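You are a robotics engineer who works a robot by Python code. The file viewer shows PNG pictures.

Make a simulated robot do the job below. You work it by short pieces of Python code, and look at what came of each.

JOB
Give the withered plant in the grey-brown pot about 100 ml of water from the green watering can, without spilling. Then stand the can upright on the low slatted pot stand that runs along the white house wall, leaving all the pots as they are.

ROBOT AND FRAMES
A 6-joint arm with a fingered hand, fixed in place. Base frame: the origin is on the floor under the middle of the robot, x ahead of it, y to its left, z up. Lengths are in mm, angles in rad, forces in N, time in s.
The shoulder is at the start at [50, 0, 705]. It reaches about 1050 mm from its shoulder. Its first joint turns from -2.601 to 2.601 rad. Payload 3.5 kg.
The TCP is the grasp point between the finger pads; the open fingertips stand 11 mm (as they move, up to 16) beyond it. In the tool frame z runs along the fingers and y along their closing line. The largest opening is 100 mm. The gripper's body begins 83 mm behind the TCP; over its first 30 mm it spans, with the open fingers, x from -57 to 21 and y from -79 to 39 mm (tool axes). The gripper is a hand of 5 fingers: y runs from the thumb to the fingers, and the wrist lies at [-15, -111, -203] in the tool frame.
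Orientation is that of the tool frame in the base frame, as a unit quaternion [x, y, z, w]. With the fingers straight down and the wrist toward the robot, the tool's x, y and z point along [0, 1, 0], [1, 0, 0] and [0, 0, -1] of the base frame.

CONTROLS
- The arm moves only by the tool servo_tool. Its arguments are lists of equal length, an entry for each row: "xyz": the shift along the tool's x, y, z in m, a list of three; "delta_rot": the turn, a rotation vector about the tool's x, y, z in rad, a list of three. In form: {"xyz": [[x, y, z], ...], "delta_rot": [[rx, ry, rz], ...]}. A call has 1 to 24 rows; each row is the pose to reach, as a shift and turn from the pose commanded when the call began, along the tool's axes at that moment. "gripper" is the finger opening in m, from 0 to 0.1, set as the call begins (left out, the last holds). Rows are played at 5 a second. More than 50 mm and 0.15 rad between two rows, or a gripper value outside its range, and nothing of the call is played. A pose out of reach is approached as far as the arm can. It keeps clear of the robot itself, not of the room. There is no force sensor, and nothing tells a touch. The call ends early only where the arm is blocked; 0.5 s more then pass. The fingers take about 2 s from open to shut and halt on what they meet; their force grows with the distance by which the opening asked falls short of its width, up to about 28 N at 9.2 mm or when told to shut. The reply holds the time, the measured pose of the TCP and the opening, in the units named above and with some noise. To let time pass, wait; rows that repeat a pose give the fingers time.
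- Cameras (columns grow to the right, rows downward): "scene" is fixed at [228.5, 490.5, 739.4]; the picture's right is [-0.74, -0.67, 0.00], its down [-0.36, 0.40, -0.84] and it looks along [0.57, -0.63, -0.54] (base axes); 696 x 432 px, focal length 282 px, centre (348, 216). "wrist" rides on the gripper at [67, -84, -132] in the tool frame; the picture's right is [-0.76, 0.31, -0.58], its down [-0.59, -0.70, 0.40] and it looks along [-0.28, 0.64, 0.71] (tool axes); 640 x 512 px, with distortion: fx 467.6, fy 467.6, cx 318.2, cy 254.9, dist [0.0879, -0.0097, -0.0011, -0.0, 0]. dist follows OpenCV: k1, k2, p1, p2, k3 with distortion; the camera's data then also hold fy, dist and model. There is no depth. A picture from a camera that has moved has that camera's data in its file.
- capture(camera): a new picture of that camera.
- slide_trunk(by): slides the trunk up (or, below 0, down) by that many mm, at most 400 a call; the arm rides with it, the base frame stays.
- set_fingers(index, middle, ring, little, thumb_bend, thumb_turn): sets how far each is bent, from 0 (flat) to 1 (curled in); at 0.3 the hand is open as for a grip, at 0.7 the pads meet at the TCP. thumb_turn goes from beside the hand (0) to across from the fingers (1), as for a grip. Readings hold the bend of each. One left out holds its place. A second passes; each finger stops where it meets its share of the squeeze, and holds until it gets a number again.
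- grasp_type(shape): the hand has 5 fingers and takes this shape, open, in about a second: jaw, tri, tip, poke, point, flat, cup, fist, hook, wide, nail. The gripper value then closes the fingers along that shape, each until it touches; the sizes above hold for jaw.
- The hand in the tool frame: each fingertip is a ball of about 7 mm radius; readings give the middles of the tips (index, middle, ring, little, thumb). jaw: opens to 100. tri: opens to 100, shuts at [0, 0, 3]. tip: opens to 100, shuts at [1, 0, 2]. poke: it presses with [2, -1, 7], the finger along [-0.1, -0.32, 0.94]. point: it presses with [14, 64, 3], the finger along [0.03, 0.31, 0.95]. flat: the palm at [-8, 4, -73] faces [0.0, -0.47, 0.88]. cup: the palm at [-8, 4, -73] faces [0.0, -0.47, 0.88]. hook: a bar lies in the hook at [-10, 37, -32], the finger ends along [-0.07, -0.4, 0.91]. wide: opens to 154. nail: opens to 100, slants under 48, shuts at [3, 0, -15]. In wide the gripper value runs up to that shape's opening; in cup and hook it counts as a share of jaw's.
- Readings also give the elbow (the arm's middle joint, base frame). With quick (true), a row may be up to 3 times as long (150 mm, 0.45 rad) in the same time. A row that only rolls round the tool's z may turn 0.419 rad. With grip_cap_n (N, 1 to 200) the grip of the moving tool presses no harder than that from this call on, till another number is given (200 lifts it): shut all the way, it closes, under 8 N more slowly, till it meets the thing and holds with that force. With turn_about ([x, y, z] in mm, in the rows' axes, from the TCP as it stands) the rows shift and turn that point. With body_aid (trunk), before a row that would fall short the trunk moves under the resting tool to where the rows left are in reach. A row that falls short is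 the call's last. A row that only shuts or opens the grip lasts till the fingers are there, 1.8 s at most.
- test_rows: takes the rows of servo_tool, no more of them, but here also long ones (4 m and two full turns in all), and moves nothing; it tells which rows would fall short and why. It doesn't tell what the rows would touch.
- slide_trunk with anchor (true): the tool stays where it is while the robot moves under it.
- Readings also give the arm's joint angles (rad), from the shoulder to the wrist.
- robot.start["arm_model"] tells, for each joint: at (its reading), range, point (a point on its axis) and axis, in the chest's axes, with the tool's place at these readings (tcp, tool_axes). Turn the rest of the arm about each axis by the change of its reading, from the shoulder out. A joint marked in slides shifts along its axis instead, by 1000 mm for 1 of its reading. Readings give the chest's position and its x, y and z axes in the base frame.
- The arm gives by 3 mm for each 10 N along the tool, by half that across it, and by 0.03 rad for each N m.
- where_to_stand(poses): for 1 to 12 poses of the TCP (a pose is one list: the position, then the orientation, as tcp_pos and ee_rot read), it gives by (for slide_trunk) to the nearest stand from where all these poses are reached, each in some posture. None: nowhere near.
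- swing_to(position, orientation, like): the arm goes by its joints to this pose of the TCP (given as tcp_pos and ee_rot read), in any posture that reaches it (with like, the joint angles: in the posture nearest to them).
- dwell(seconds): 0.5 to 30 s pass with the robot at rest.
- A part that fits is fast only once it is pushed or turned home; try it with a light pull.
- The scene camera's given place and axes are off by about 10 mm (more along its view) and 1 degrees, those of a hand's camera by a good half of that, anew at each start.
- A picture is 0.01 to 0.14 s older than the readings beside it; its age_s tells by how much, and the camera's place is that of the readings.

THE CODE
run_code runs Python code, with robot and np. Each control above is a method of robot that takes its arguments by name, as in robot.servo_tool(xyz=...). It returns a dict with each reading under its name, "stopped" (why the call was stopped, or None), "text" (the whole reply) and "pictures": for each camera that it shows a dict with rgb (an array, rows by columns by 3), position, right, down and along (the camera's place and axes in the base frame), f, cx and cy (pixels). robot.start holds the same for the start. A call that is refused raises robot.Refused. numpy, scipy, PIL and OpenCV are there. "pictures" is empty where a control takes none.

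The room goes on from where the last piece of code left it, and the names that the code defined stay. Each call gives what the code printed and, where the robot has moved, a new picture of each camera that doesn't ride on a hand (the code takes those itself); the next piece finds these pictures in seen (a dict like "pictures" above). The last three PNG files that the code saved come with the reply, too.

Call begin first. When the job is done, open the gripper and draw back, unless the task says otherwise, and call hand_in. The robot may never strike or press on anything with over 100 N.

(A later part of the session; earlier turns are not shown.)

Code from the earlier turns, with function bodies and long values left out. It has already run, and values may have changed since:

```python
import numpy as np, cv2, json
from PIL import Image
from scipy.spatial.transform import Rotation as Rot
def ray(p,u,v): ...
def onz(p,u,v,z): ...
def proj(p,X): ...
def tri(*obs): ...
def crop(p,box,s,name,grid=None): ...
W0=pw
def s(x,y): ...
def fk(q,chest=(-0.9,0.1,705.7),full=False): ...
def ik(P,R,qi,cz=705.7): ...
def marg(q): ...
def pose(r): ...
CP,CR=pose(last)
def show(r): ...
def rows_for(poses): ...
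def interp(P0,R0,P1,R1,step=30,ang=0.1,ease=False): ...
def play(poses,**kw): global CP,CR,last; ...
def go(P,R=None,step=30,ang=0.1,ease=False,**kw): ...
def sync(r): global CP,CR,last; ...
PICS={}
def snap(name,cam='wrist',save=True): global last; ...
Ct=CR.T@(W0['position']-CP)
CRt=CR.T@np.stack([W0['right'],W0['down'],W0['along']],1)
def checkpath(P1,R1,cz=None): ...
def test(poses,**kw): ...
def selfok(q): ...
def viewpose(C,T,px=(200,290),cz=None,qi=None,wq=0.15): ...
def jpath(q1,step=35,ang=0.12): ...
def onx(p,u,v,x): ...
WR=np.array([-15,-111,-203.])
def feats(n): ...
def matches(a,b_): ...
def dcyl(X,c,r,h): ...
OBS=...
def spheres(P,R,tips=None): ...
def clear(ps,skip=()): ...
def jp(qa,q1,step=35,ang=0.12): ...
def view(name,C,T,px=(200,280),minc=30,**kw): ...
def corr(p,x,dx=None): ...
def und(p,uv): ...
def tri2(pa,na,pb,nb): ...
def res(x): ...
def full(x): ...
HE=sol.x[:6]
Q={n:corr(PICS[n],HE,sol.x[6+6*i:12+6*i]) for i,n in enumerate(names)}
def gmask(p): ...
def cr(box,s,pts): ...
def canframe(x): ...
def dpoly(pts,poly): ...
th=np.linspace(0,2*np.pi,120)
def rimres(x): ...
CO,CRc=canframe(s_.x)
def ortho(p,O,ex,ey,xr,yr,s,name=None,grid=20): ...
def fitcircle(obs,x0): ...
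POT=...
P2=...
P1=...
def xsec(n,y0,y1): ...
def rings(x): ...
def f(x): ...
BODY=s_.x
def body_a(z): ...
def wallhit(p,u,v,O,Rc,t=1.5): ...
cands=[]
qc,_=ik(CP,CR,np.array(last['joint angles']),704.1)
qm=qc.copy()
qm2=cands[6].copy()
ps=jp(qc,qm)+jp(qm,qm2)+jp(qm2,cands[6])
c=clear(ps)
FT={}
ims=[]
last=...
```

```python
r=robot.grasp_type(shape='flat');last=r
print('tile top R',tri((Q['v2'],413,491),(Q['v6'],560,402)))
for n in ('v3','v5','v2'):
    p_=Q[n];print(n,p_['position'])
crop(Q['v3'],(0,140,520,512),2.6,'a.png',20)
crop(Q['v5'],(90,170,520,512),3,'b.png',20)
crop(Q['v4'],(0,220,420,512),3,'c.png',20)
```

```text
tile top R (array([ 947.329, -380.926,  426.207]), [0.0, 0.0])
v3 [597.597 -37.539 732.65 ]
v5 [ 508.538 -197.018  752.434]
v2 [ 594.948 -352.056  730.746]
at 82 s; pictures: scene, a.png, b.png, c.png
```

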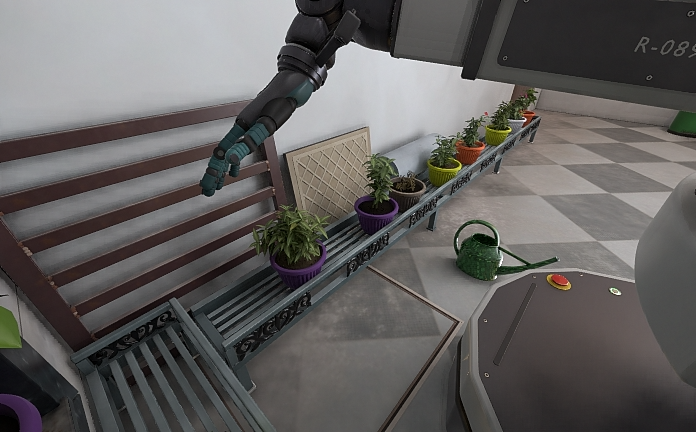

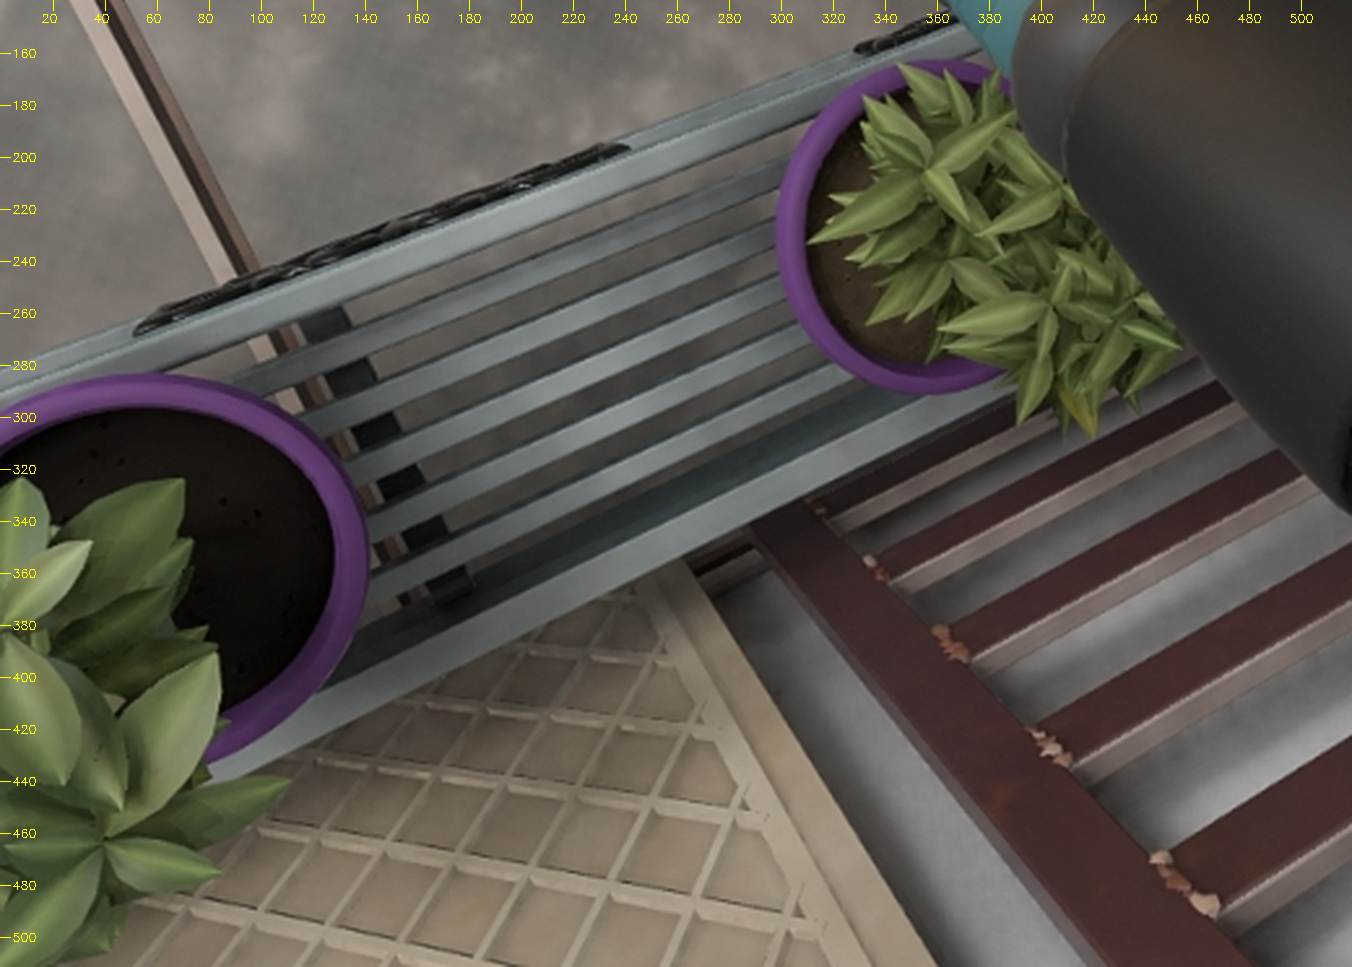

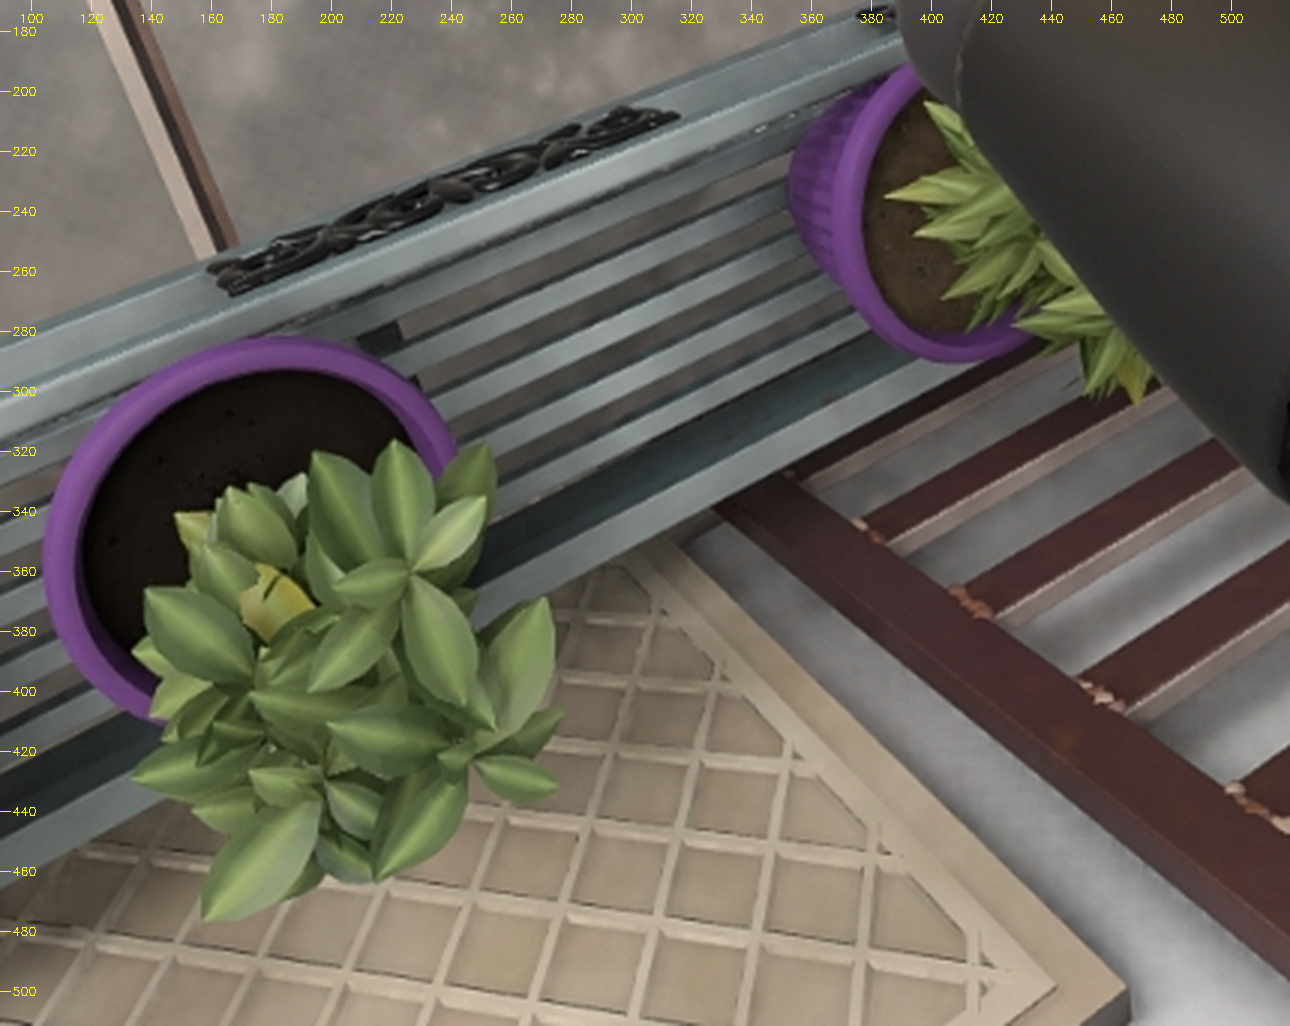

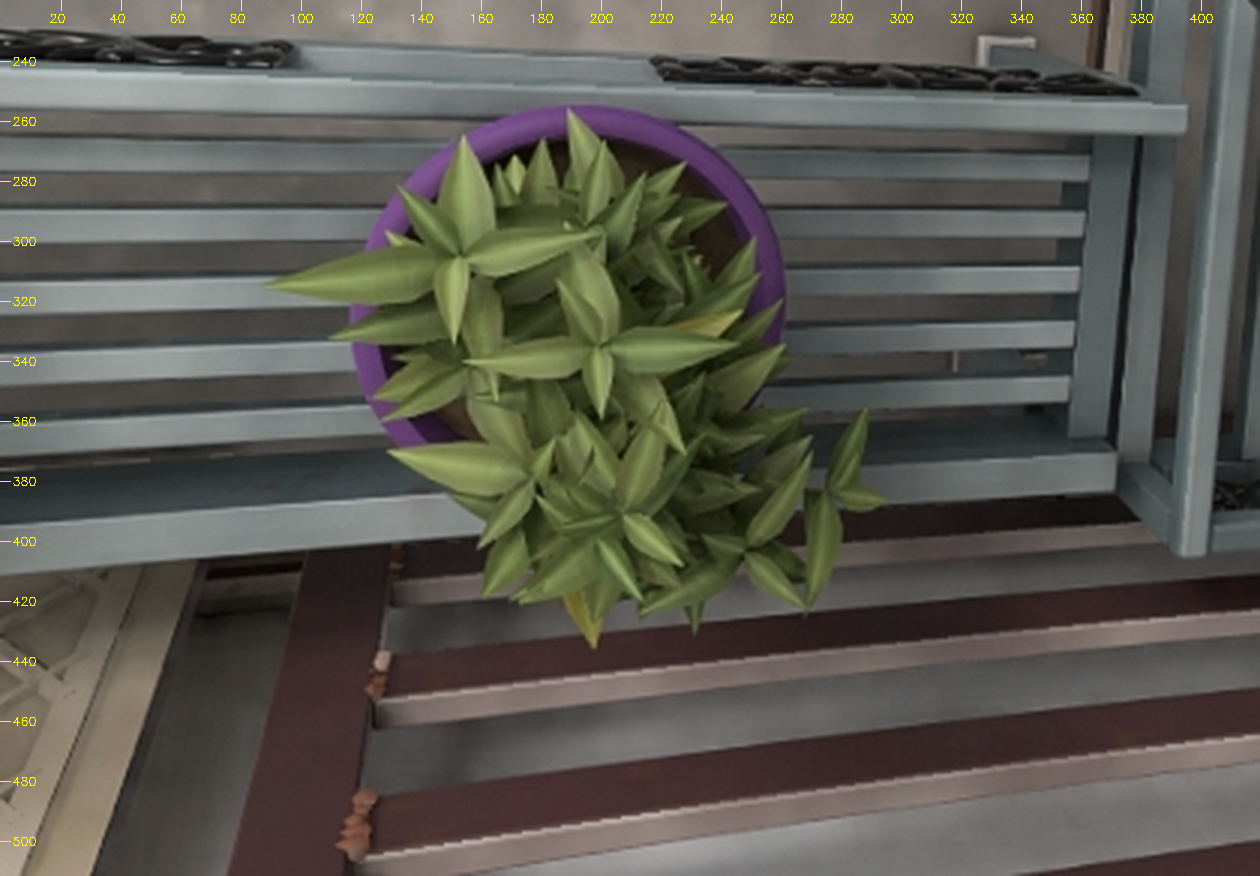

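```python
A3=lambda x,y:(Q['v3'],)+cr((0,140),2.6,[(x,y)])[0]
A5=lambda x,y:(Q['v5'],)+cr((90,170),3,[(x,y)])[0]
A4=lambda x,y:(Q['v4'],)+cr((0,220),3,[(x,y)])[0]
for n,o in {'leaf1a':(A3(808,242),A5(884,196),A4(266,287)),'leaf1b':(A3(938,330),A5(1012,325),A4(388,453)),'leaf1c':(A3(901,65),A4(463,134)),
 'leaf2a':(A3(92,542),A5(485,497)),'leaf2b':(A3(218,654),A5(545,598)),'leaf2c':(A3(290,780),A5(565,708)),'leaf2d':(A3(184,479),A5(488,445)),'leaf2e':(A3(22,478),A5(393,440)),
 'rust1':(A3(870,562),A5(860,523),A4(382,660)),'rust2':(A3(960,655),A5(980,610),A4(355,848)),'rust3':(A3(1160,857),A5(1235,790)),
 'tile1':(A3(752,815),A5(793,770)),'tile2':(A3(665,662),A5(660,615)),'rail end':(A4(1115,453),A4(1115,453))}.items():
    try: print(n,*tri(*o))
    except Exception as e: pass
OBS['pl2']=lambda X:dcyl(X,(725,-165),85,455);OBS['pl1']=lambda X:dcyl(X,(730,175),105,420);OBS['wall']=lambda X:900-X[0]
OBS['stand']=lambda X:np.hypot(max(640-X[0],0),max(X[2]-205,0));OBS['pot']=lambda X:dcyl(X,(730,-366),78,300)
view('g1',(720,0,700),(735,0,146),px=(190,300),wq=0.3)
```

```text
leaf1a [685.141  80.773 314.218] [6.9, 10.9, 7.8]
leaf1b [737.058 112.21  331.46 ] [5.7, 4.4, 1.6]
leaf1c [638.792 127.869 350.957] [1.1, 1.1]
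leaf2a [ 665.818 -127.69   415.757] [0.2, 0.2]
leaf2b [ 706.714 -119.285  404.892] [0.1, 0.1]
leaf2c [ 751.515 -121.521  390.199] [0.8, 0.8]
leaf2d [ 668.209 -113.971  378.878] [0.2, 0.2]
leaf2e [ 650.096 -140.589  391.011] [0.2, 0.2]
rust1 [888.425 102.522 172.187] [0.4, 0.5, 0.2]
rust2 [900.253 102.484 266.764] [0.6, 1.7, 1.7]
rust3 [913.864 103.478 406.689] [0.5, 0.5]
tile1 [925.244  -6.807 257.306] [0.6, 0.6]
tile2 [895.743  -9.59  147.289] [2.2, 2.2]
rail end [492.194  50.373 921.752] [0.0, 0.0]
g1 [753. -39. 537.] [ 0.114  1.657  0.     0.238  0.189 -1.554 -0.494] {'pl2': (92, 'tip3'), 'pl1': (87, 'tip1'), 'pl3': (549, 'hand180'), 'pot': (327, 'tip3'), 'stand': (291, 'tip1'), 'base': (471, 'hand180'), 'floor': (496, 'tip1'), 'wall': (45, 'tip2'), 'can': (512, 'hand180')}
at 86 s; pictures: scene, g1.png
```

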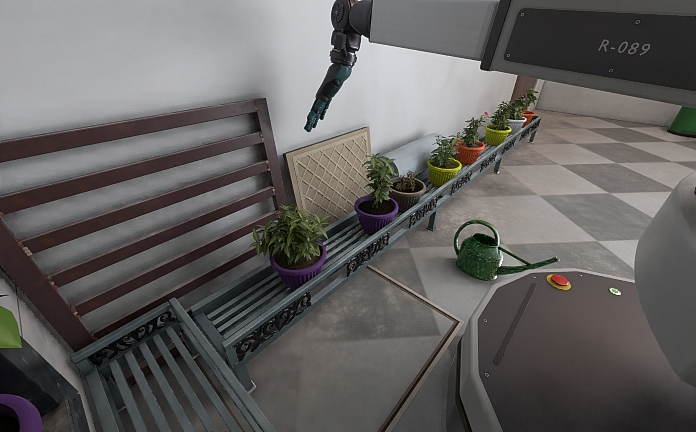

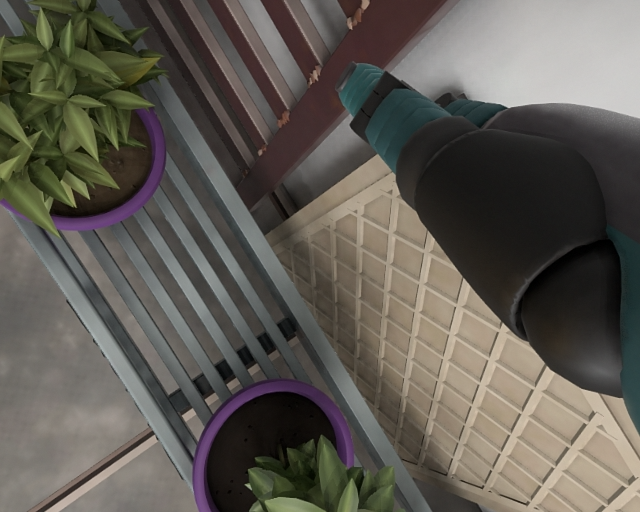

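```python
Q['g1']=corr(PICS['g1'],HE)
def xsec(n,y0,y1):
    xs=np.arange(620,860,.2);zs=np.arange(230,110,-.2);X,Z=np.meshgrid(xs,zs);acc=0
    for y in np.linspace(y0,y1,12):
        uv=proj(Q[n],np.c_[X.ravel(),np.full(X.size,y),Z.ravel()]).reshape(X.shape+(2,)).astype(np.float32)
        acc=acc+cv2.remap(Q[n]['rgb'],uv[...,0],uv[...,1],cv2.INTER_CUBIC).astype(float)/12
    g=acc.mean(2);g=cv2.GaussianBlur(g,(0,0),1.5);e=np.hypot(cv2.Sobel(g,cv2.CV_64F,1,0),cv2.Sobel(g,cv2.CV_64F,0,1))
    return np.clip(e/np.percentile(e,95),0,1)**1.5,acc
def lab(im):
    im=im.astype(np.uint8).copy()
    for x in range(620,860,20): cv2.putText(im,'|%d'%x,(int((x-620)*5)-2,12),0,.4,(255,255,0),1)
    for z in range(120,230,20): cv2.putText(im,'_%d'%z,(0,int((230-z)*5)),0,.4,(255,255,0),1)
    return im
e1,a1=xsec('w0',-530,-505);e2,a2=xsec('g1',-20,20);e3,a3=xsec('v5',30,70)
Image.fromarray(np.vstack([lab(np.stack([e1,e2,e3],2)*255),lab(a1)])).save('a.png')
Image.fromarray(np.vstack([lab(a2),lab(a3)])).save('b.png')
ortho(Q['g1'],(0,0,241),(0,-1,0),(1,0,0),(-260,260),(580,920),2.4,'c.png');
```

```text
at 86 s; pictures: a.png, b.png, c.png
```

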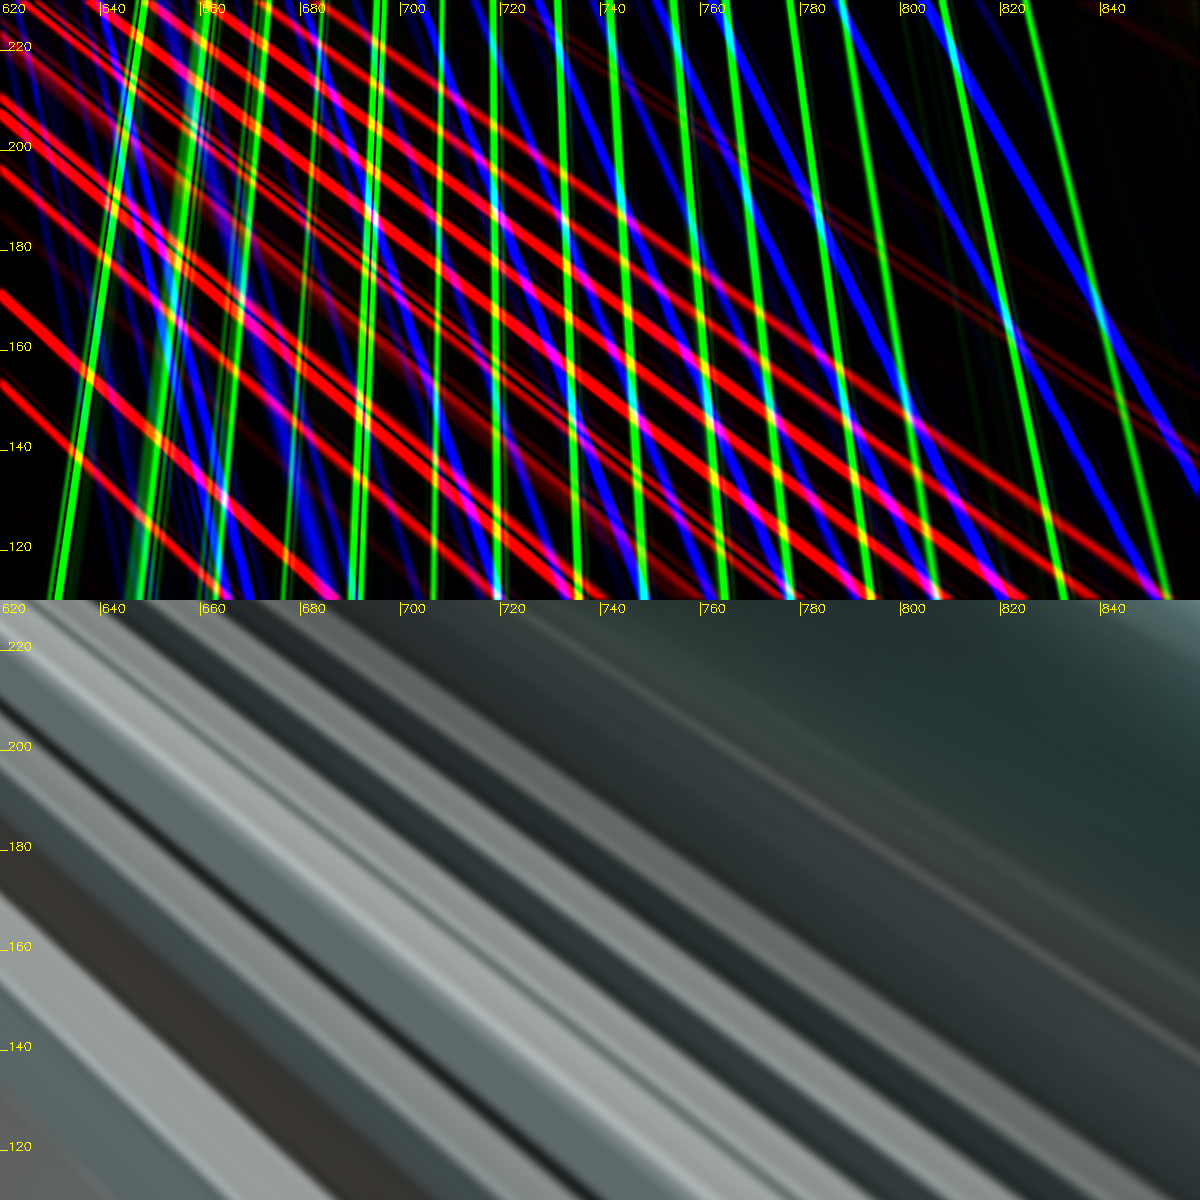

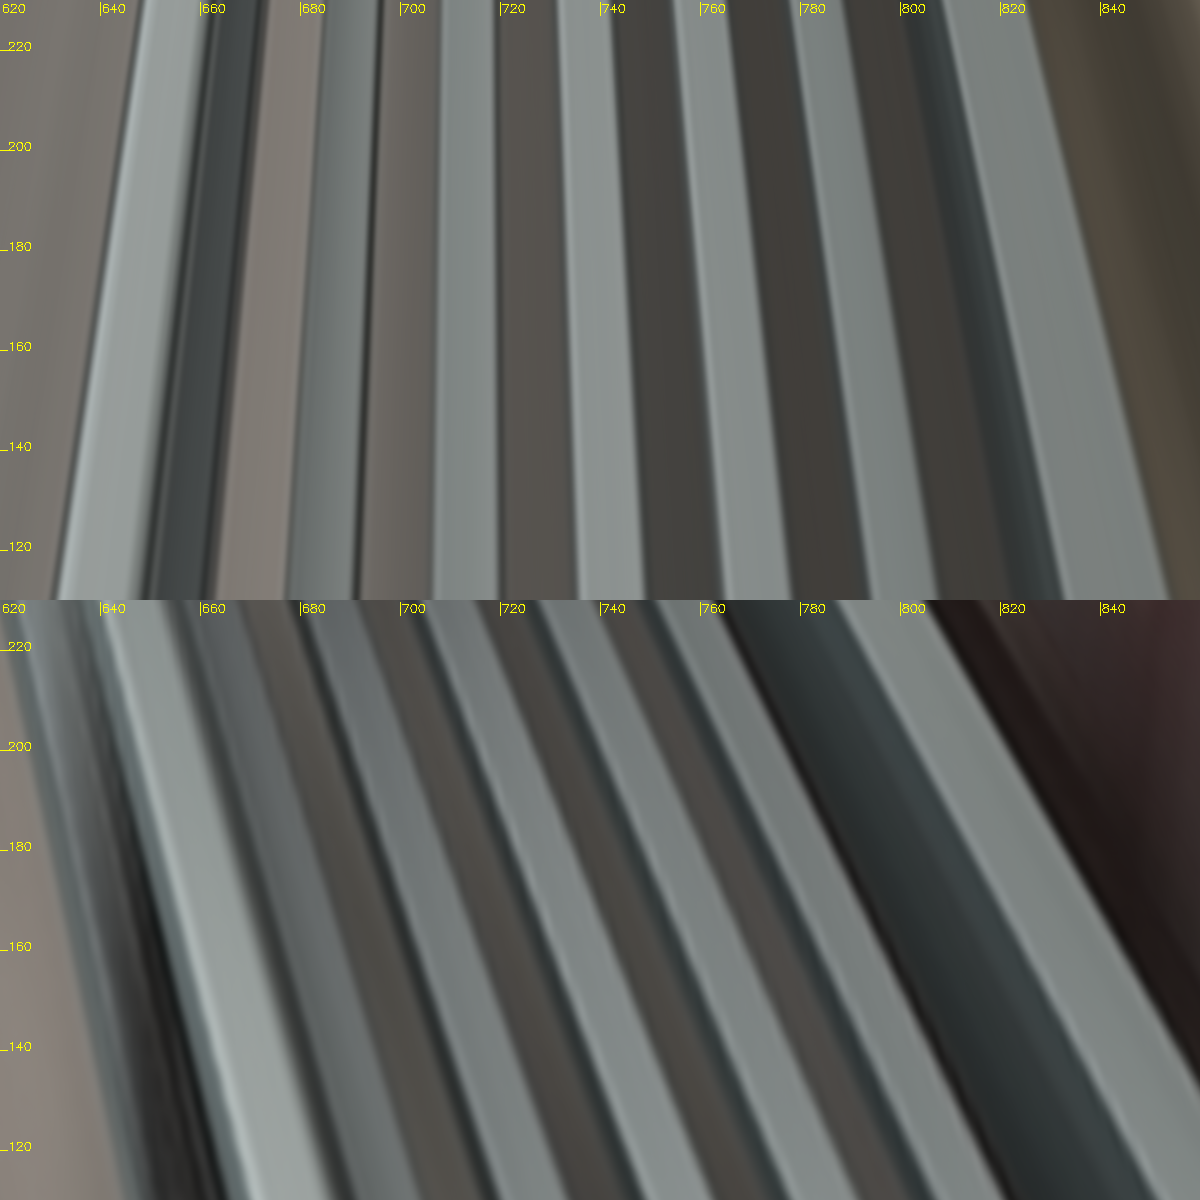

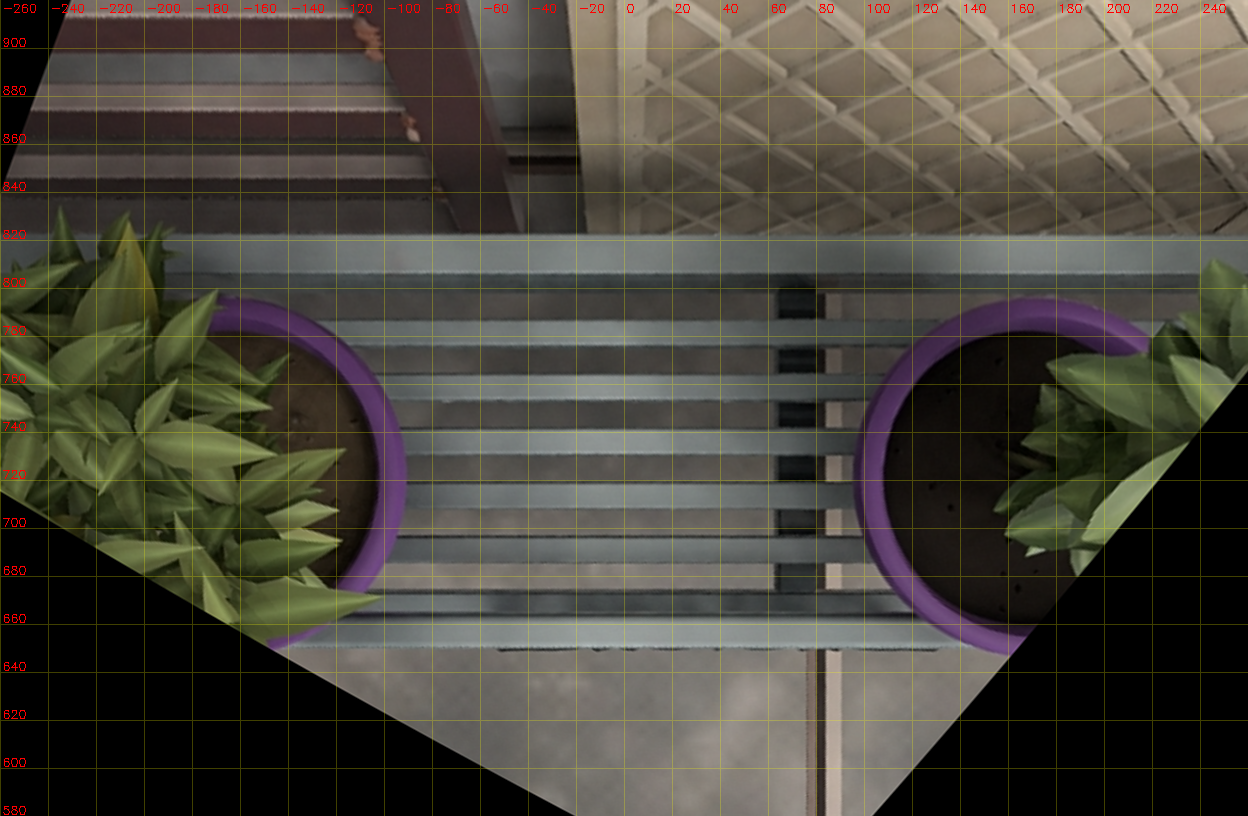

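```python
HC=np.array([(42,135),(37,155),(31,172),(20,187),(0,195.5),(-15,197),(-40,193),(-60,182),(-78,162),(-91,135),(-97,105),(-96,80),(-90,55),(-75,28)],float)
SPC=np.array([(74,39,27,13),(100,57,20,12),(130,84,14,10.5),(160,115,11,9),(205,173.5,9,8)])
def ring(z,t=0,n=60):
    a=body_a(z);tt=np.linspace(0,2*np.pi,n);return np.c_[BODY[8]+(a-t)*np.cos(tt),(a*BODY[7]-t)*np.sin(tt),np.full(n,z)]
RIML=np.c_[44.8*np.cos(th),31*np.sin(th),136.1+0*th]
def grasp_T(alpha,slope=0,bar=(-18,3,-64),hx=-22):
    # tool pose in can frame (thumb to the rear)
    R=np.array([[-1,0,0],[0,1,0],[0,0,-1.]]).T
    R=Rot.from_rotvec([np.radians(alpha-62),0,0]).as_matrix()@R
    R=Rot.from_rotvec([0,-np.radians(slope),0]).as_matrix()@R
    hz=np.interp(-hx,-HC[2:9,0],HC[2:9,1])
    return np.array([hx,0,hz])-R@np.array(bar),R
hs=corr(PICS['hookshut'],HE);Pw,Rw=pose({'tcp_pos':CP,'ee_rot':Rot.from_matrix(CR).as_quat()})
def draw(im,p,L,col,closed=False,t=1):
    X=np.atleast_2d(L);ok=(X-p['position'])@p['along']>20
    uv=proj(p,X)
    for i in range(len(uv)-1):
        if ok[i] and ok[i+1] and np.abs(uv[i:i+2]).max()<1500: cv2.line(im,tuple(np.round(uv[i]*16).astype(int)),tuple(np.round(uv[i+1]*16).astype(int)),col,t,cv2.LINE_AA,4)
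ims=[]
for al in (50,62,72,82):
    Pg,Rg=grasp_T(al,5);W_=lambda L:Pw+((L-Pg)@Rg)@Rw.T
    im=hs['rgb'].copy()
    draw(im,hs,W_(RIML),(255,255,0));draw(im,hs,W_(ring(70,1.5)),(0,255,255));draw(im,hs,W_(ring(61,1.5)),(0,120,255));draw(im,hs,W_(np.c_[HC[:,0],0*HC[:,0],HC[:,1]]),(0,255,0));draw(im,hs,W_(ring(1)),(255,0,0))
    print(al,Pg,'cam',Pg+Rg@Ct,'wrist',Pg+Rg@WR);ims.append(im)
Image.fromarray(np.vstack([np.hstack(ims[:2]),np.hstack(ims[2:])])).save('a.png')
```

```text
50 [-34.53  -16.241 132.569] cam [-114.382  -70.19   273.109] wrist [-38.904 -82.609 354.675]
62 [-34.354  -3.    130.555] cam [-112.949  -86.325  256.721] wrist [ -37.103 -114.     334.09 ]
72 [-34.393   8.159 131.004] cam [-111.552  -96.915  240.751] wrist [ -35.194 -136.405  312.265]
82 [-34.601  19.07  133.378] cam [-110.015 -104.56   223.191] wrist [ -32.974 -154.666  286.897]
at 86 s; pictures: a.png
```

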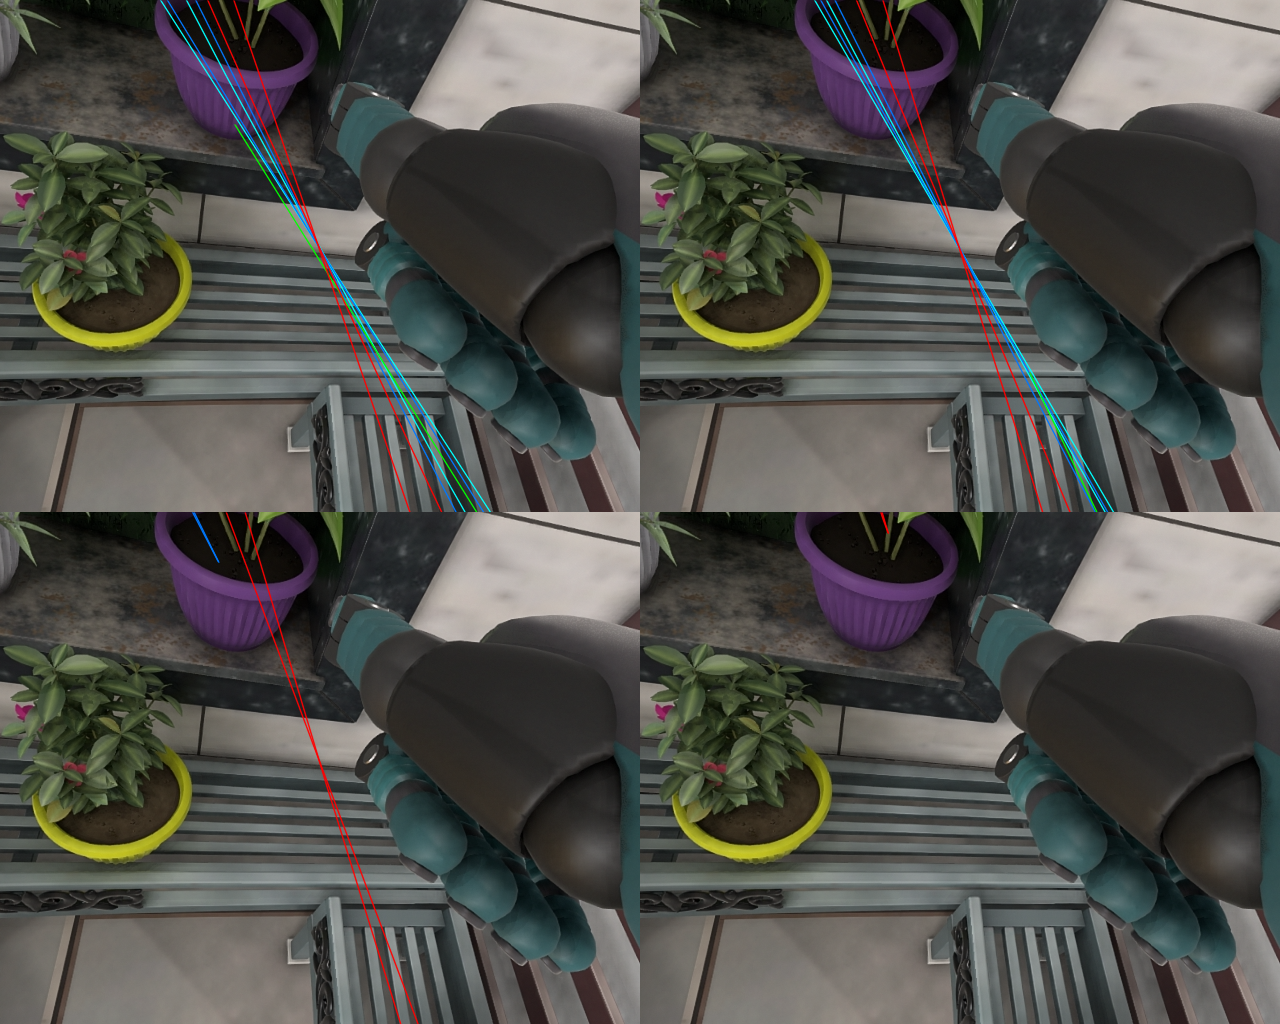

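```python
TC=dict(W0);TC['position']=Ct.copy();TC['right'],TC['down'],TC['along']=CRt.T;TC=corr(TC,HE)
ims=[]
for al in (50,62,72,82):
    Pg,Rg=grasp_T(al,5);W_=lambda L:((L-Pg)@Rg)
    im=hs['rgb'].copy()
    draw(im,TC,W_(RIML),(255,255,0));draw(im,TC,W_(ring(70,1.5)),(0,255,255));draw(im,TC,W_(ring(61,1.5)),(0,120,255));draw(im,TC,W_(np.c_[HC[:,0],0*HC[:,0],HC[:,1]]),(0,255,0));draw(im,TC,W_(ring(1)),(255,0,0))
    ims.append(im)
Image.fromarray(np.vstack([np.hstack(ims[:2]),np.hstack(ims[2:])])).save('a.png')
```

```text
at 86 s; pictures: a.png
```

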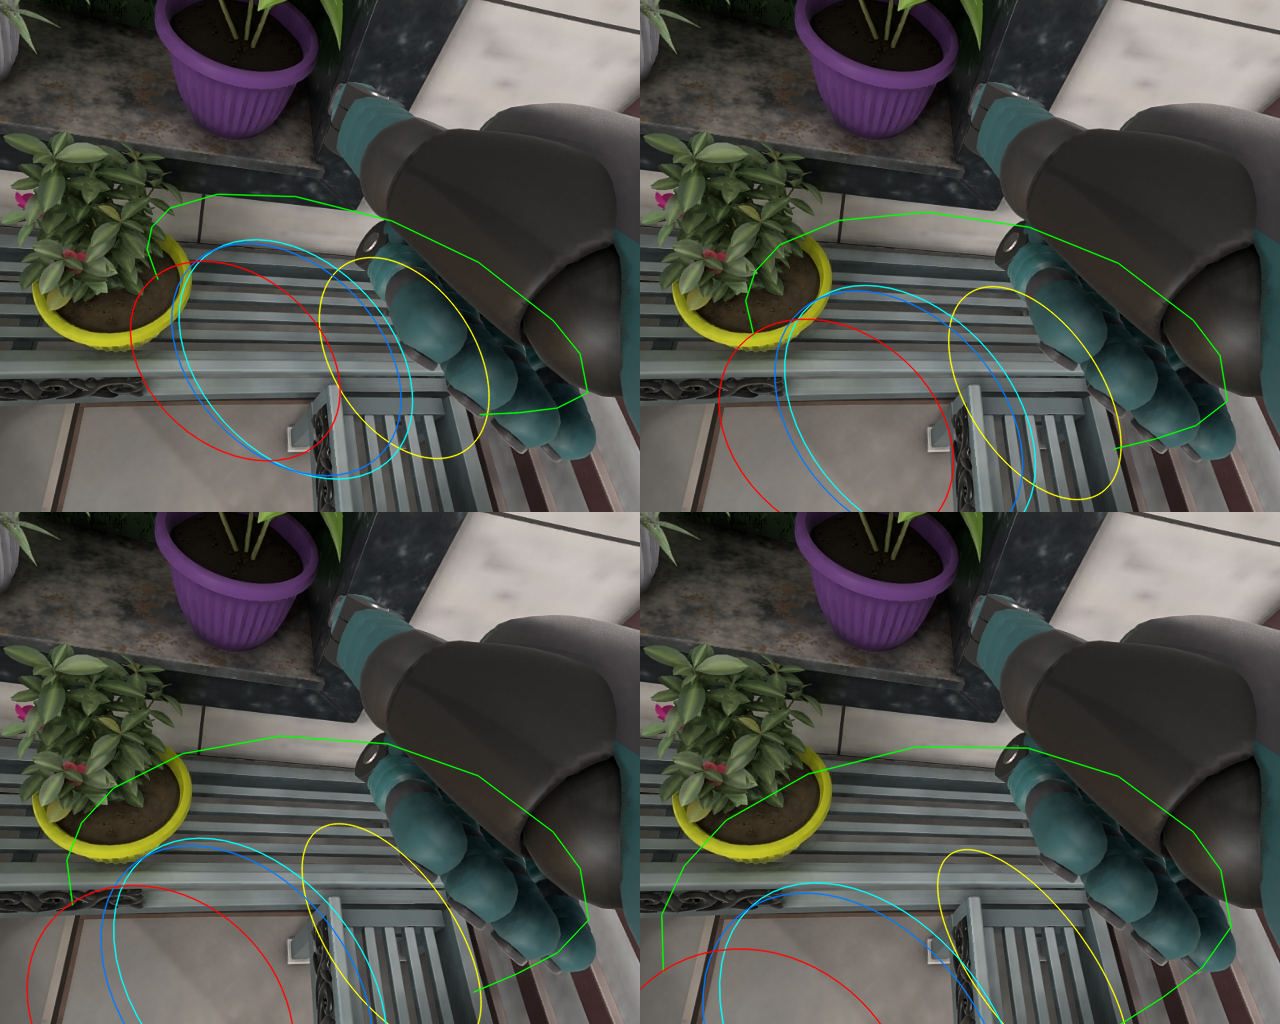

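```python
def can_cloud():
    L=[ring(z,0,48) for z in (0,10,20,35,50,65,80,92,104,116,136)]
    s=np.linspace(0,len(HC)-1,60);H=np.c_[np.interp(s,range(len(HC)),HC[:,0]),np.interp(s,range(len(HC)),HC[:,1])]
    T=np.gradient(H,axis=0);T/=np.linalg.norm(T,axis=1)[:,None];N=np.c_[-T[:,1],T[:,0]]
    for a in np.linspace(0,2*np.pi,8,endpoint=False): L.append(np.c_[H[:,0]+6*np.cos(a)*N[:,0],np.full(60,10*np.sin(a)),H[:,1]+6*np.cos(a)*N[:,1]])
    s=np.linspace(0,4,40);S=np.stack([np.interp(s,range(5),SPC[:,i]) for i in range(4)],1)
    T=np.gradient(S[:,:2],axis=0);T/=np.linalg.norm(T,axis=1)[:,None];N=np.c_[-T[:,1],T[:,0]]
    for a in np.linspace(0,2*np.pi,8,endpoint=False): L.append(np.c_[S[:,0]+S[:,2]*.9*np.cos(a)*N[:,0],S[:,3]*np.sin(a),S[:,1]+S[:,2]*.9*np.cos(a)*N[:,1]])
    return np.vstack(L)
CL=can_cloud()
def dbox(X,x0,x1,z0,z1):
    dx=np.maximum(x0-X[:,0],X[:,0]-x1);dz=np.maximum(z0-X[:,2],X[:,2]-z1)
    return np.where((dx>0)|(dz>0),np.hypot(np.maximum(dx,0),np.maximum(dz,0)),np.maximum(dx,dz))
def dpot(X,c,top=242,R=75):
    r=np.hypot(X[:,0]-c[0],X[:,1]-c[1]);dr=r-R;dz=X[:,2]-top
    return np.where((dr>0)|(dz>0),np.hypot(np.maximum(dr,0),np.maximum(dz,0)),np.maximum(dr,dz))
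def cclear(O,Rc):
    X=O+CL@Rc.T
    d={'front':dbox(X,643,660,120,205),'back':dbox(X,821,840,120,167),'p1':dpot(X,P1),'p2':dpot(X,P2),'pot':dpot(X,POT),'pl2':dpot(X,(712,-175),450,68),'pl1':dpot(X,(715,180),400,85),
       'tile':np.where(X[:,1]<25,896+(X[:,2]-147)*.2-X[:,0],875+(X[:,2]-172)*.11-X[:,0]),'base':dpot(X,(0,0),215,325)}
    return {k:round(float(v.min()),1) for k,v in d.items()}
def canR(yaw,tilt=0,roll=0): return Rot.from_euler('ZYX',[yaw,tilt,roll],degrees=True).as_matrix()
best=[]
for yaw in range(-70,-39,3):
    for x in range(730,756,3):
        for y in range(-30,12,3):
            c=cclear(np.array([x,y,147.]),canR(yaw));best.append((min(c.values()),yaw,x,y,c))
best.sort(key=lambda t:-t[0]);[print(b_) for b_ in best[:4]]
Pg,Rg=grasp_T(62,5)
def toolpose(O,Rc): return O+Rc@Pg,Rc@Rg
TIPL=np.array([209,0,170.])
def pourpose(T,yaw,tilt): Rc=canR(yaw,tilt);return np.array(T,float)-Rc@TIPL,Rc
keys=[('pick',CO,CRc),('lift',CO+[0,0,150],CRc),('t1',np.array([470,-370,170.]),canR(225)),('t2',np.array([490,-340,170.]),canR(270)),('t3',np.array([490,-310,170.]),canR(310)),
      ('pre',*pourpose((715,-366,350),-20,0)),('pour',*pourpose((715,-366,297),-20,29)),('mid',np.array([480,-100,260.]),canR(-45)),('above',np.array([741,-10,260.]),canR(-55)),('place',np.array([741,-10,147.]),canR(-55))]
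for cz in (705,805):
    q=np.array([0.6,0.9,0,0.13,-0.5,-1.0,0.5])
    for n,O,Rc in keys:
        q,c=ik(*toolpose(O,Rc),q,cz);print(cz,n,O.round(),q,round(c,6),selfok(q),min(cclear(O,Rc).items(),key=lambda t:t[1]))
```

```text
(20.2, -55, 742, -12, {'front': 21.5, 'back': 20.8, 'p1': 23.5, 'p2': 20.2, 'pot': 159.0, 'pl2': 37.5, 'pl1': 23.1, 'tile': 63.2, 'base': 356.7})
(20.2, -55, 742, -9, {'front': 21.5, 'back': 20.8, 'p1': 20.6, 'p2': 22.0, 'pot': 161.5, 'pl2': 40.3, 'pl1': 20.2, 'tile': 63.2, 'base': 357.0})
(18.6, -55, 739, -9, {'front': 18.6, 'back': 23.8, 'p1': 21.7, 'p2': 19.7, 'pot': 160.1, 'pl2': 38.2, 'pl1': 20.9, 'tile': 66.2, 'base': 354.0})
(18.3, -55, 742, -15, {'front': 21.5, 'back': 20.8, 'p1': 26.3, 'p2': 18.3, 'pot': 156.5, 'pl2': 34.6, 'pl1': 26.0, 'tile': 63.2, 'base': 356.4})
705 pick [ 409. -385.    0.] [ 0.599  0.915  0.     0.128 -0.861 -0.79   1.544] 0.0 True ('base', 101.2)
705 lift [ 409. -385.  150.] [ 0.599  1.141  0.     0.05  -0.724 -0.95   1.333] 0.0 True ('base', 131.6)
705 t1 [ 470. -370.  170.] [ 0.624  1.152  0.     0.013 -0.324 -0.542  0.359] 0.0 True ('front', 103.3)
705 t2 [ 490. -340.  170.] [ 0.749  1.147  0.     0.008  0.603 -0.688 -1.161] 0.0 True ('front', 103.4)
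705 t3 [ 490. -310.  170.] [ 0.824  1.178  0.     0.044  0.711 -1.163 -1.839] 0.0 True ('front', 73.0)
705 pre [ 519. -295.  180.] [ 0.779  1.24   0.     0.106  0.618 -1.489 -2.162] 0.0 True ('pot', 15.8)
705 pour [ 466. -275.  250.] [ 0.709  1.354  0.     0.192  0.5   -1.924 -1.753] 0.0 False ('pot', 22.0)
705 mid [ 480. -100.  260.] [ 0.447  1.271  0.    -0.105  0.676 -1.06  -1.539] 0.0 True ('pl2', 35.7)
705 above [741. -10. 260.] [ 0.079  1.382  0.     0.108  0.449 -0.864 -0.923] 0.0 True ('pl1', 21.4)
705 place [741. -10. 147.] [ 0.079  1.202  0.     0.139  0.534 -0.705 -1.043] 0.0 True ('front', 20.5)
805 pick [ 409. -385.    0.] [ 0.598  0.797  0.     0.193 -0.96  -0.718  1.681] 0.0 True ('base', 101.2)
805 lift [ 409. -385.  150.] [ 0.599  0.984  0.     0.099 -0.813 -0.836  1.474] 0.0 True ('base', 131.6)
805 t1 [ 470. -370.  170.] [ 0.624  0.983  0.     0.062 -0.453 -0.385  0.503] 0.0 True ('front', 103.3)
805 t2 [ 490. -340.  170.] [ 0.749  0.977  0.     0.057  0.752 -0.555 -1.345] 0.0 True ('front', 103.4)
805 t3 [ 490. -310.  170.] [ 0.824  1.015  0.     0.09   0.766 -1.043 -1.961] 0.0 True ('front', 73.0)
805 pre [ 519. -295.  180.] [ 0.778  1.088  0.     0.146  0.631 -1.366 -2.251] 0.0 True ('pot', 15.8)
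805 pour [ 466. -275.  250.] [ 0.708  1.214  0.     0.221  0.481 -1.801 -1.821] 0.0 False ('pot', 22.0)
805 mid [ 480. -100.  260.] [ 0.447  1.039  0.    -0.065  0.782 -0.886 -1.725] 0.0 True ('pl2', 35.7)
805 above [741. -10. 260.] [ 0.079  1.222  0.     0.135  0.522 -0.722 -1.027] 0.0 True ('pl1', 21.4)
805 place [741. -10. 147.] [ 0.078  1.061  0.     0.182  0.638 -0.587 -1.172] 0.0 True ('front', 20.5)
at 86 s; pictures: none, as the robot has not moved
```

```python
def sph_clear(P,R,cz):
    global last
    old=last;last=dict(last);last['chest position']=[0,0,cz];c=clear([(P,R)],skip=('can',));last=old
    return min(c.items(),key=lambda t:t[1][0])
for yaw in (-45,-35,-25,-10,10):
  for cz in (805,905,1005,1085):
    O,Rc=pourpose((715,-366,297),yaw,30);P,R=toolpose(O,Rc)
    q,c=ik(P,R,np.array([0.7,1.2,0,.2,.5,-1.8,-1.8]),cz)
    O2,Rc2=pourpose((715,-366,350),yaw,0)
    print(yaw,cz,q,selfok(q),min(cclear(O,Rc).items(),key=lambda t:t[1]),cclear(O,Rc)['p2'],min(cclear(O2,Rc2).items(),key=lambda t:t[1]))
```

```text
-45 805 [ 0.624  1.19   0.     0.173  0.708 -1.521 -1.422] False ('pot', 22.3) 58.3 ('front', 8.0)
-45 905 [ 0.624  1.057  0.     0.216  0.716 -1.42  -1.509] True ('pot', 22.3) 58.3 ('front', 8.0)
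-45 1005 [ 0.624  0.94   0.     0.27   0.732 -1.333 -1.588] True ('pot', 22.3) 58.3 ('front', 8.0)
-45 1085 [ 0.624  0.86   0.     0.32   0.747 -1.273 -1.644] True ('pot', 22.3) 58.3 ('front', 8.0)
-35 805 [ 0.663  1.201  0.     0.19   0.626 -1.652 -1.571] False ('pot', 22.8) 81.7 ('pot', 14.7)
-35 905 [ 0.663  1.069  0.     0.232  0.624 -1.546 -1.648] False ('pot', 22.8) 81.7 ('pot', 14.7)
-35 1005 [ 0.663  0.955  0.     0.286  0.629 -1.453 -1.715] True ('pot', 22.8) 81.7 ('pot', 14.7)
-35 1085 [ 0.663  0.875  0.     0.334  0.637 -1.388 -1.763] True ('pot', 22.8) 81.7 ('pot', 14.7)
-25 805 [ 0.694  1.213  0.     0.212  0.531 -1.767 -1.727] False ('pot', 23.1) 100.0 ('pot', 15.5)
-25 905 [ 0.694  1.085  0.     0.253  0.522 -1.656 -1.792] False ('pot', 23.1) 100.0 ('pot', 15.5)
-25 1005 [ 0.693  0.972  0.     0.305  0.521 -1.558 -1.848] False ('pot', 23.1) 100.0 ('pot', 15.5)
-25 1085 [ 0.693  0.892  0.     0.352  0.522 -1.489 -1.887] False ('pot', 23.1) 100.0 ('pot', 15.5)
-10 805 [ 0.724  1.232  0.     0.25   0.366 -1.904 -1.973] False ('pot', 23.5) 118.7 ('pot', 16.3)
-10 905 [ 0.723  1.11   0.     0.289  0.354 -1.789 -2.018] False ('pot', 23.5) 118.7 ('pot', 16.3)
-10 1005 [ 0.723  1.     0.     0.339  0.348 -1.686 -2.056] True ('pot', 23.5) 118.7 ('pot', 16.3)
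-10 1085 [ 0.723  0.922  0.     0.385  0.346 -1.612 -2.083] True ('pot', 23.5) 118.7 ('pot', 16.3)
10 805 [ 0.734  1.258  0.     0.307  0.116 -2.01  -2.324] True ('pot', 23.5) 127.4 ('pot', 16.3)
10 905 [ 0.734  1.142  0.     0.343  0.111 -1.895 -2.338] True ('pot', 23.5) 127.4 ('pot', 16.3)
10 1005 [ 0.734  1.037  0.     0.39   0.108 -1.791 -2.35 ] True ('pot', 23.5) 127.4 ('pot', 16.3)
10 1085 [ 0.733  0.962  0.     0.433  0.107 -1.716 -2.358] True ('pot', 23.5) 127.4 ('pot', 16.3)
at 86 s; pictures: none, as the robot has not moved
```

```python
r=robot.slide_trunk(by=100);sync(r);show(r)
r=robot.grasp_type(shape='hook');last=r
def grasp_pose(bar,dz=0):
    Pg_,Rg_=grasp_T(62,5,bar=(-18,)+tuple(bar));return CO+CRc@Pg_+[0,0,dz],CRc@Rg_
P,R=grasp_pose((15,-50),110)
cz=last['chest position'][2]
q1,c=ik(P,R,np.array([0.6,0.9,0,0.13,-0.8,-0.8,1.5]),cz);print(P,q1,c)
qc,_=ik(CP,CR,np.array(last['joint angles']),cz)
qm=(qc+q1)/2;qm[1]=1.55;qm[3]=0.06;qm[0]=0.5
ps=jp(qc,qm)+jp(qm,q1);c=clear(ps);print(len(ps),c)
if min(v[0] for k,v in c.items() if k!='can')>30 and c['can'][0]>10:
    play(ps);robot.dwell(seconds=.5);show(last);snap('pg0')
```

```text
{'time_s': 87.8, 'tcp_pos': [750.2, -34.5, 638.7], 'ee_rot': [0.523, 0.819, -0.162, -0.171], 'opening': 93.2, 'bend': [0.01, 0.0, 0.0, 0.0, 0.7, 0.0], 'joint angles': [0.106, 1.655, 0.0, 0.236, 0.187, -1.548, -0.494], 'chest position': [0.0, 1.4, 805.8], 'stopped': None}
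[ 444.827 -370.448  254.501] [ 0.576  0.941  0.     0.109 -0.84  -0.821  1.534] 5.567829490026979e-23
24 {'pl2': (87, 'cam'), 'pl1': (221, 'tip0'), 'pl3': (225, 'tip4'), 'pot': (127, 'tip4'), 'stand': (158, 'tip4'), 'base': (224, 'hand180'), 'floor': (249, 'tip1'), 'wall': (87, 'hand180'), 'can': (24, 'tip1')}
{'time_s': 94.0, 'tcp_pos': [441.6, -366.3, 254.4], 'ee_rot': [0.999, -0.008, -0.043, -0.003], 'opening': 39.7, 'bend': [0.48, 0.42, 0.47, 0.58, 0.74, 0.13], 'joint angles': [0.574, 0.934, 0.0, 0.106, -0.84, -0.822, 1.539], 'chest position': [-0.5, 0.4, 806.7], 'stopped': None}
at 95 s; pictures: scene, pg0.png
```

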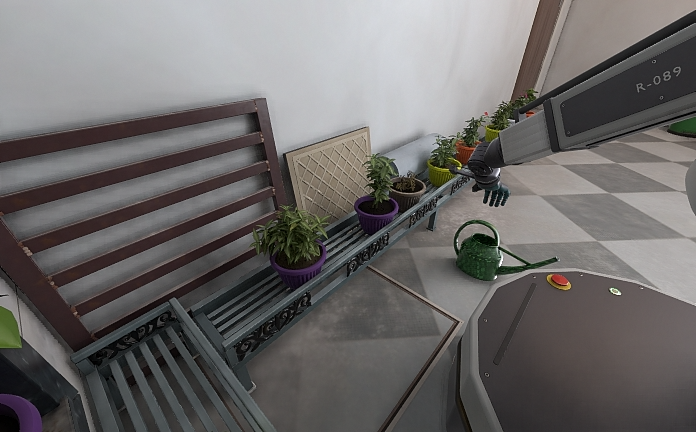

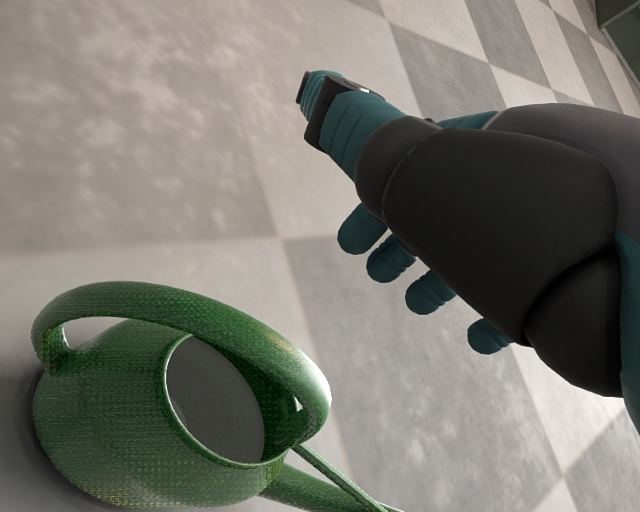

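```python
def rest(t=0.5):
    global last
    last=robot.dwell(seconds=t);return pose(last)
for _ in range(3): print(rest()[0],last['ee_rot'])
CP,CR=pose(last)
def overlay(name,O,Rc,out='a.png',s=2,lev=70):
    p_=corr(PICS[name],HE);im=cv2.resize((255*(p_['rgb']/255.)**.7).astype(np.uint8),None,fx=s,fy=s,interpolation=cv2.INTER_CUBIC)
    p2=dict(p_);p2['f']=p_['f']*s;p2['fy']=p_['f']*s;p2['cx']=(p_['cx']+.5)*s-.5;p2['cy']=(p_['cy']+.5)*s-.5
    W_=lambda L:O+L@Rc.T
    draw(im,p2,W_(RIML),(255,255,0));draw(im,p2,W_(ring(lev,1.5)),(0,255,255));draw(im,p2,W_(np.c_[HC[:,0],0*HC[:,0],HC[:,1]]),(255,0,255));draw(im,p2,W_(ring(1)),(255,0,0));draw(im,p2,W_(ring(92)),(255,128,0))
    draw(im,p2,W_(np.c_[SPC[:,0],0*SPC[:,0],SPC[:,1]]),(255,0,255))
    Image.fromarray(im).save(out)
overlay('pg0',CO,CRc)
```

```text
[ 441.7 -366.1  254.6] [0.999, -0.007, -0.044, -0.003]
[ 441.7 -366.1  254.6] [0.999, -0.007, -0.044, -0.003]
[ 441.7 -366.1  254.6] [0.999, -0.007, -0.044, -0.003]
at 96 s; pictures: scene, a.png
```

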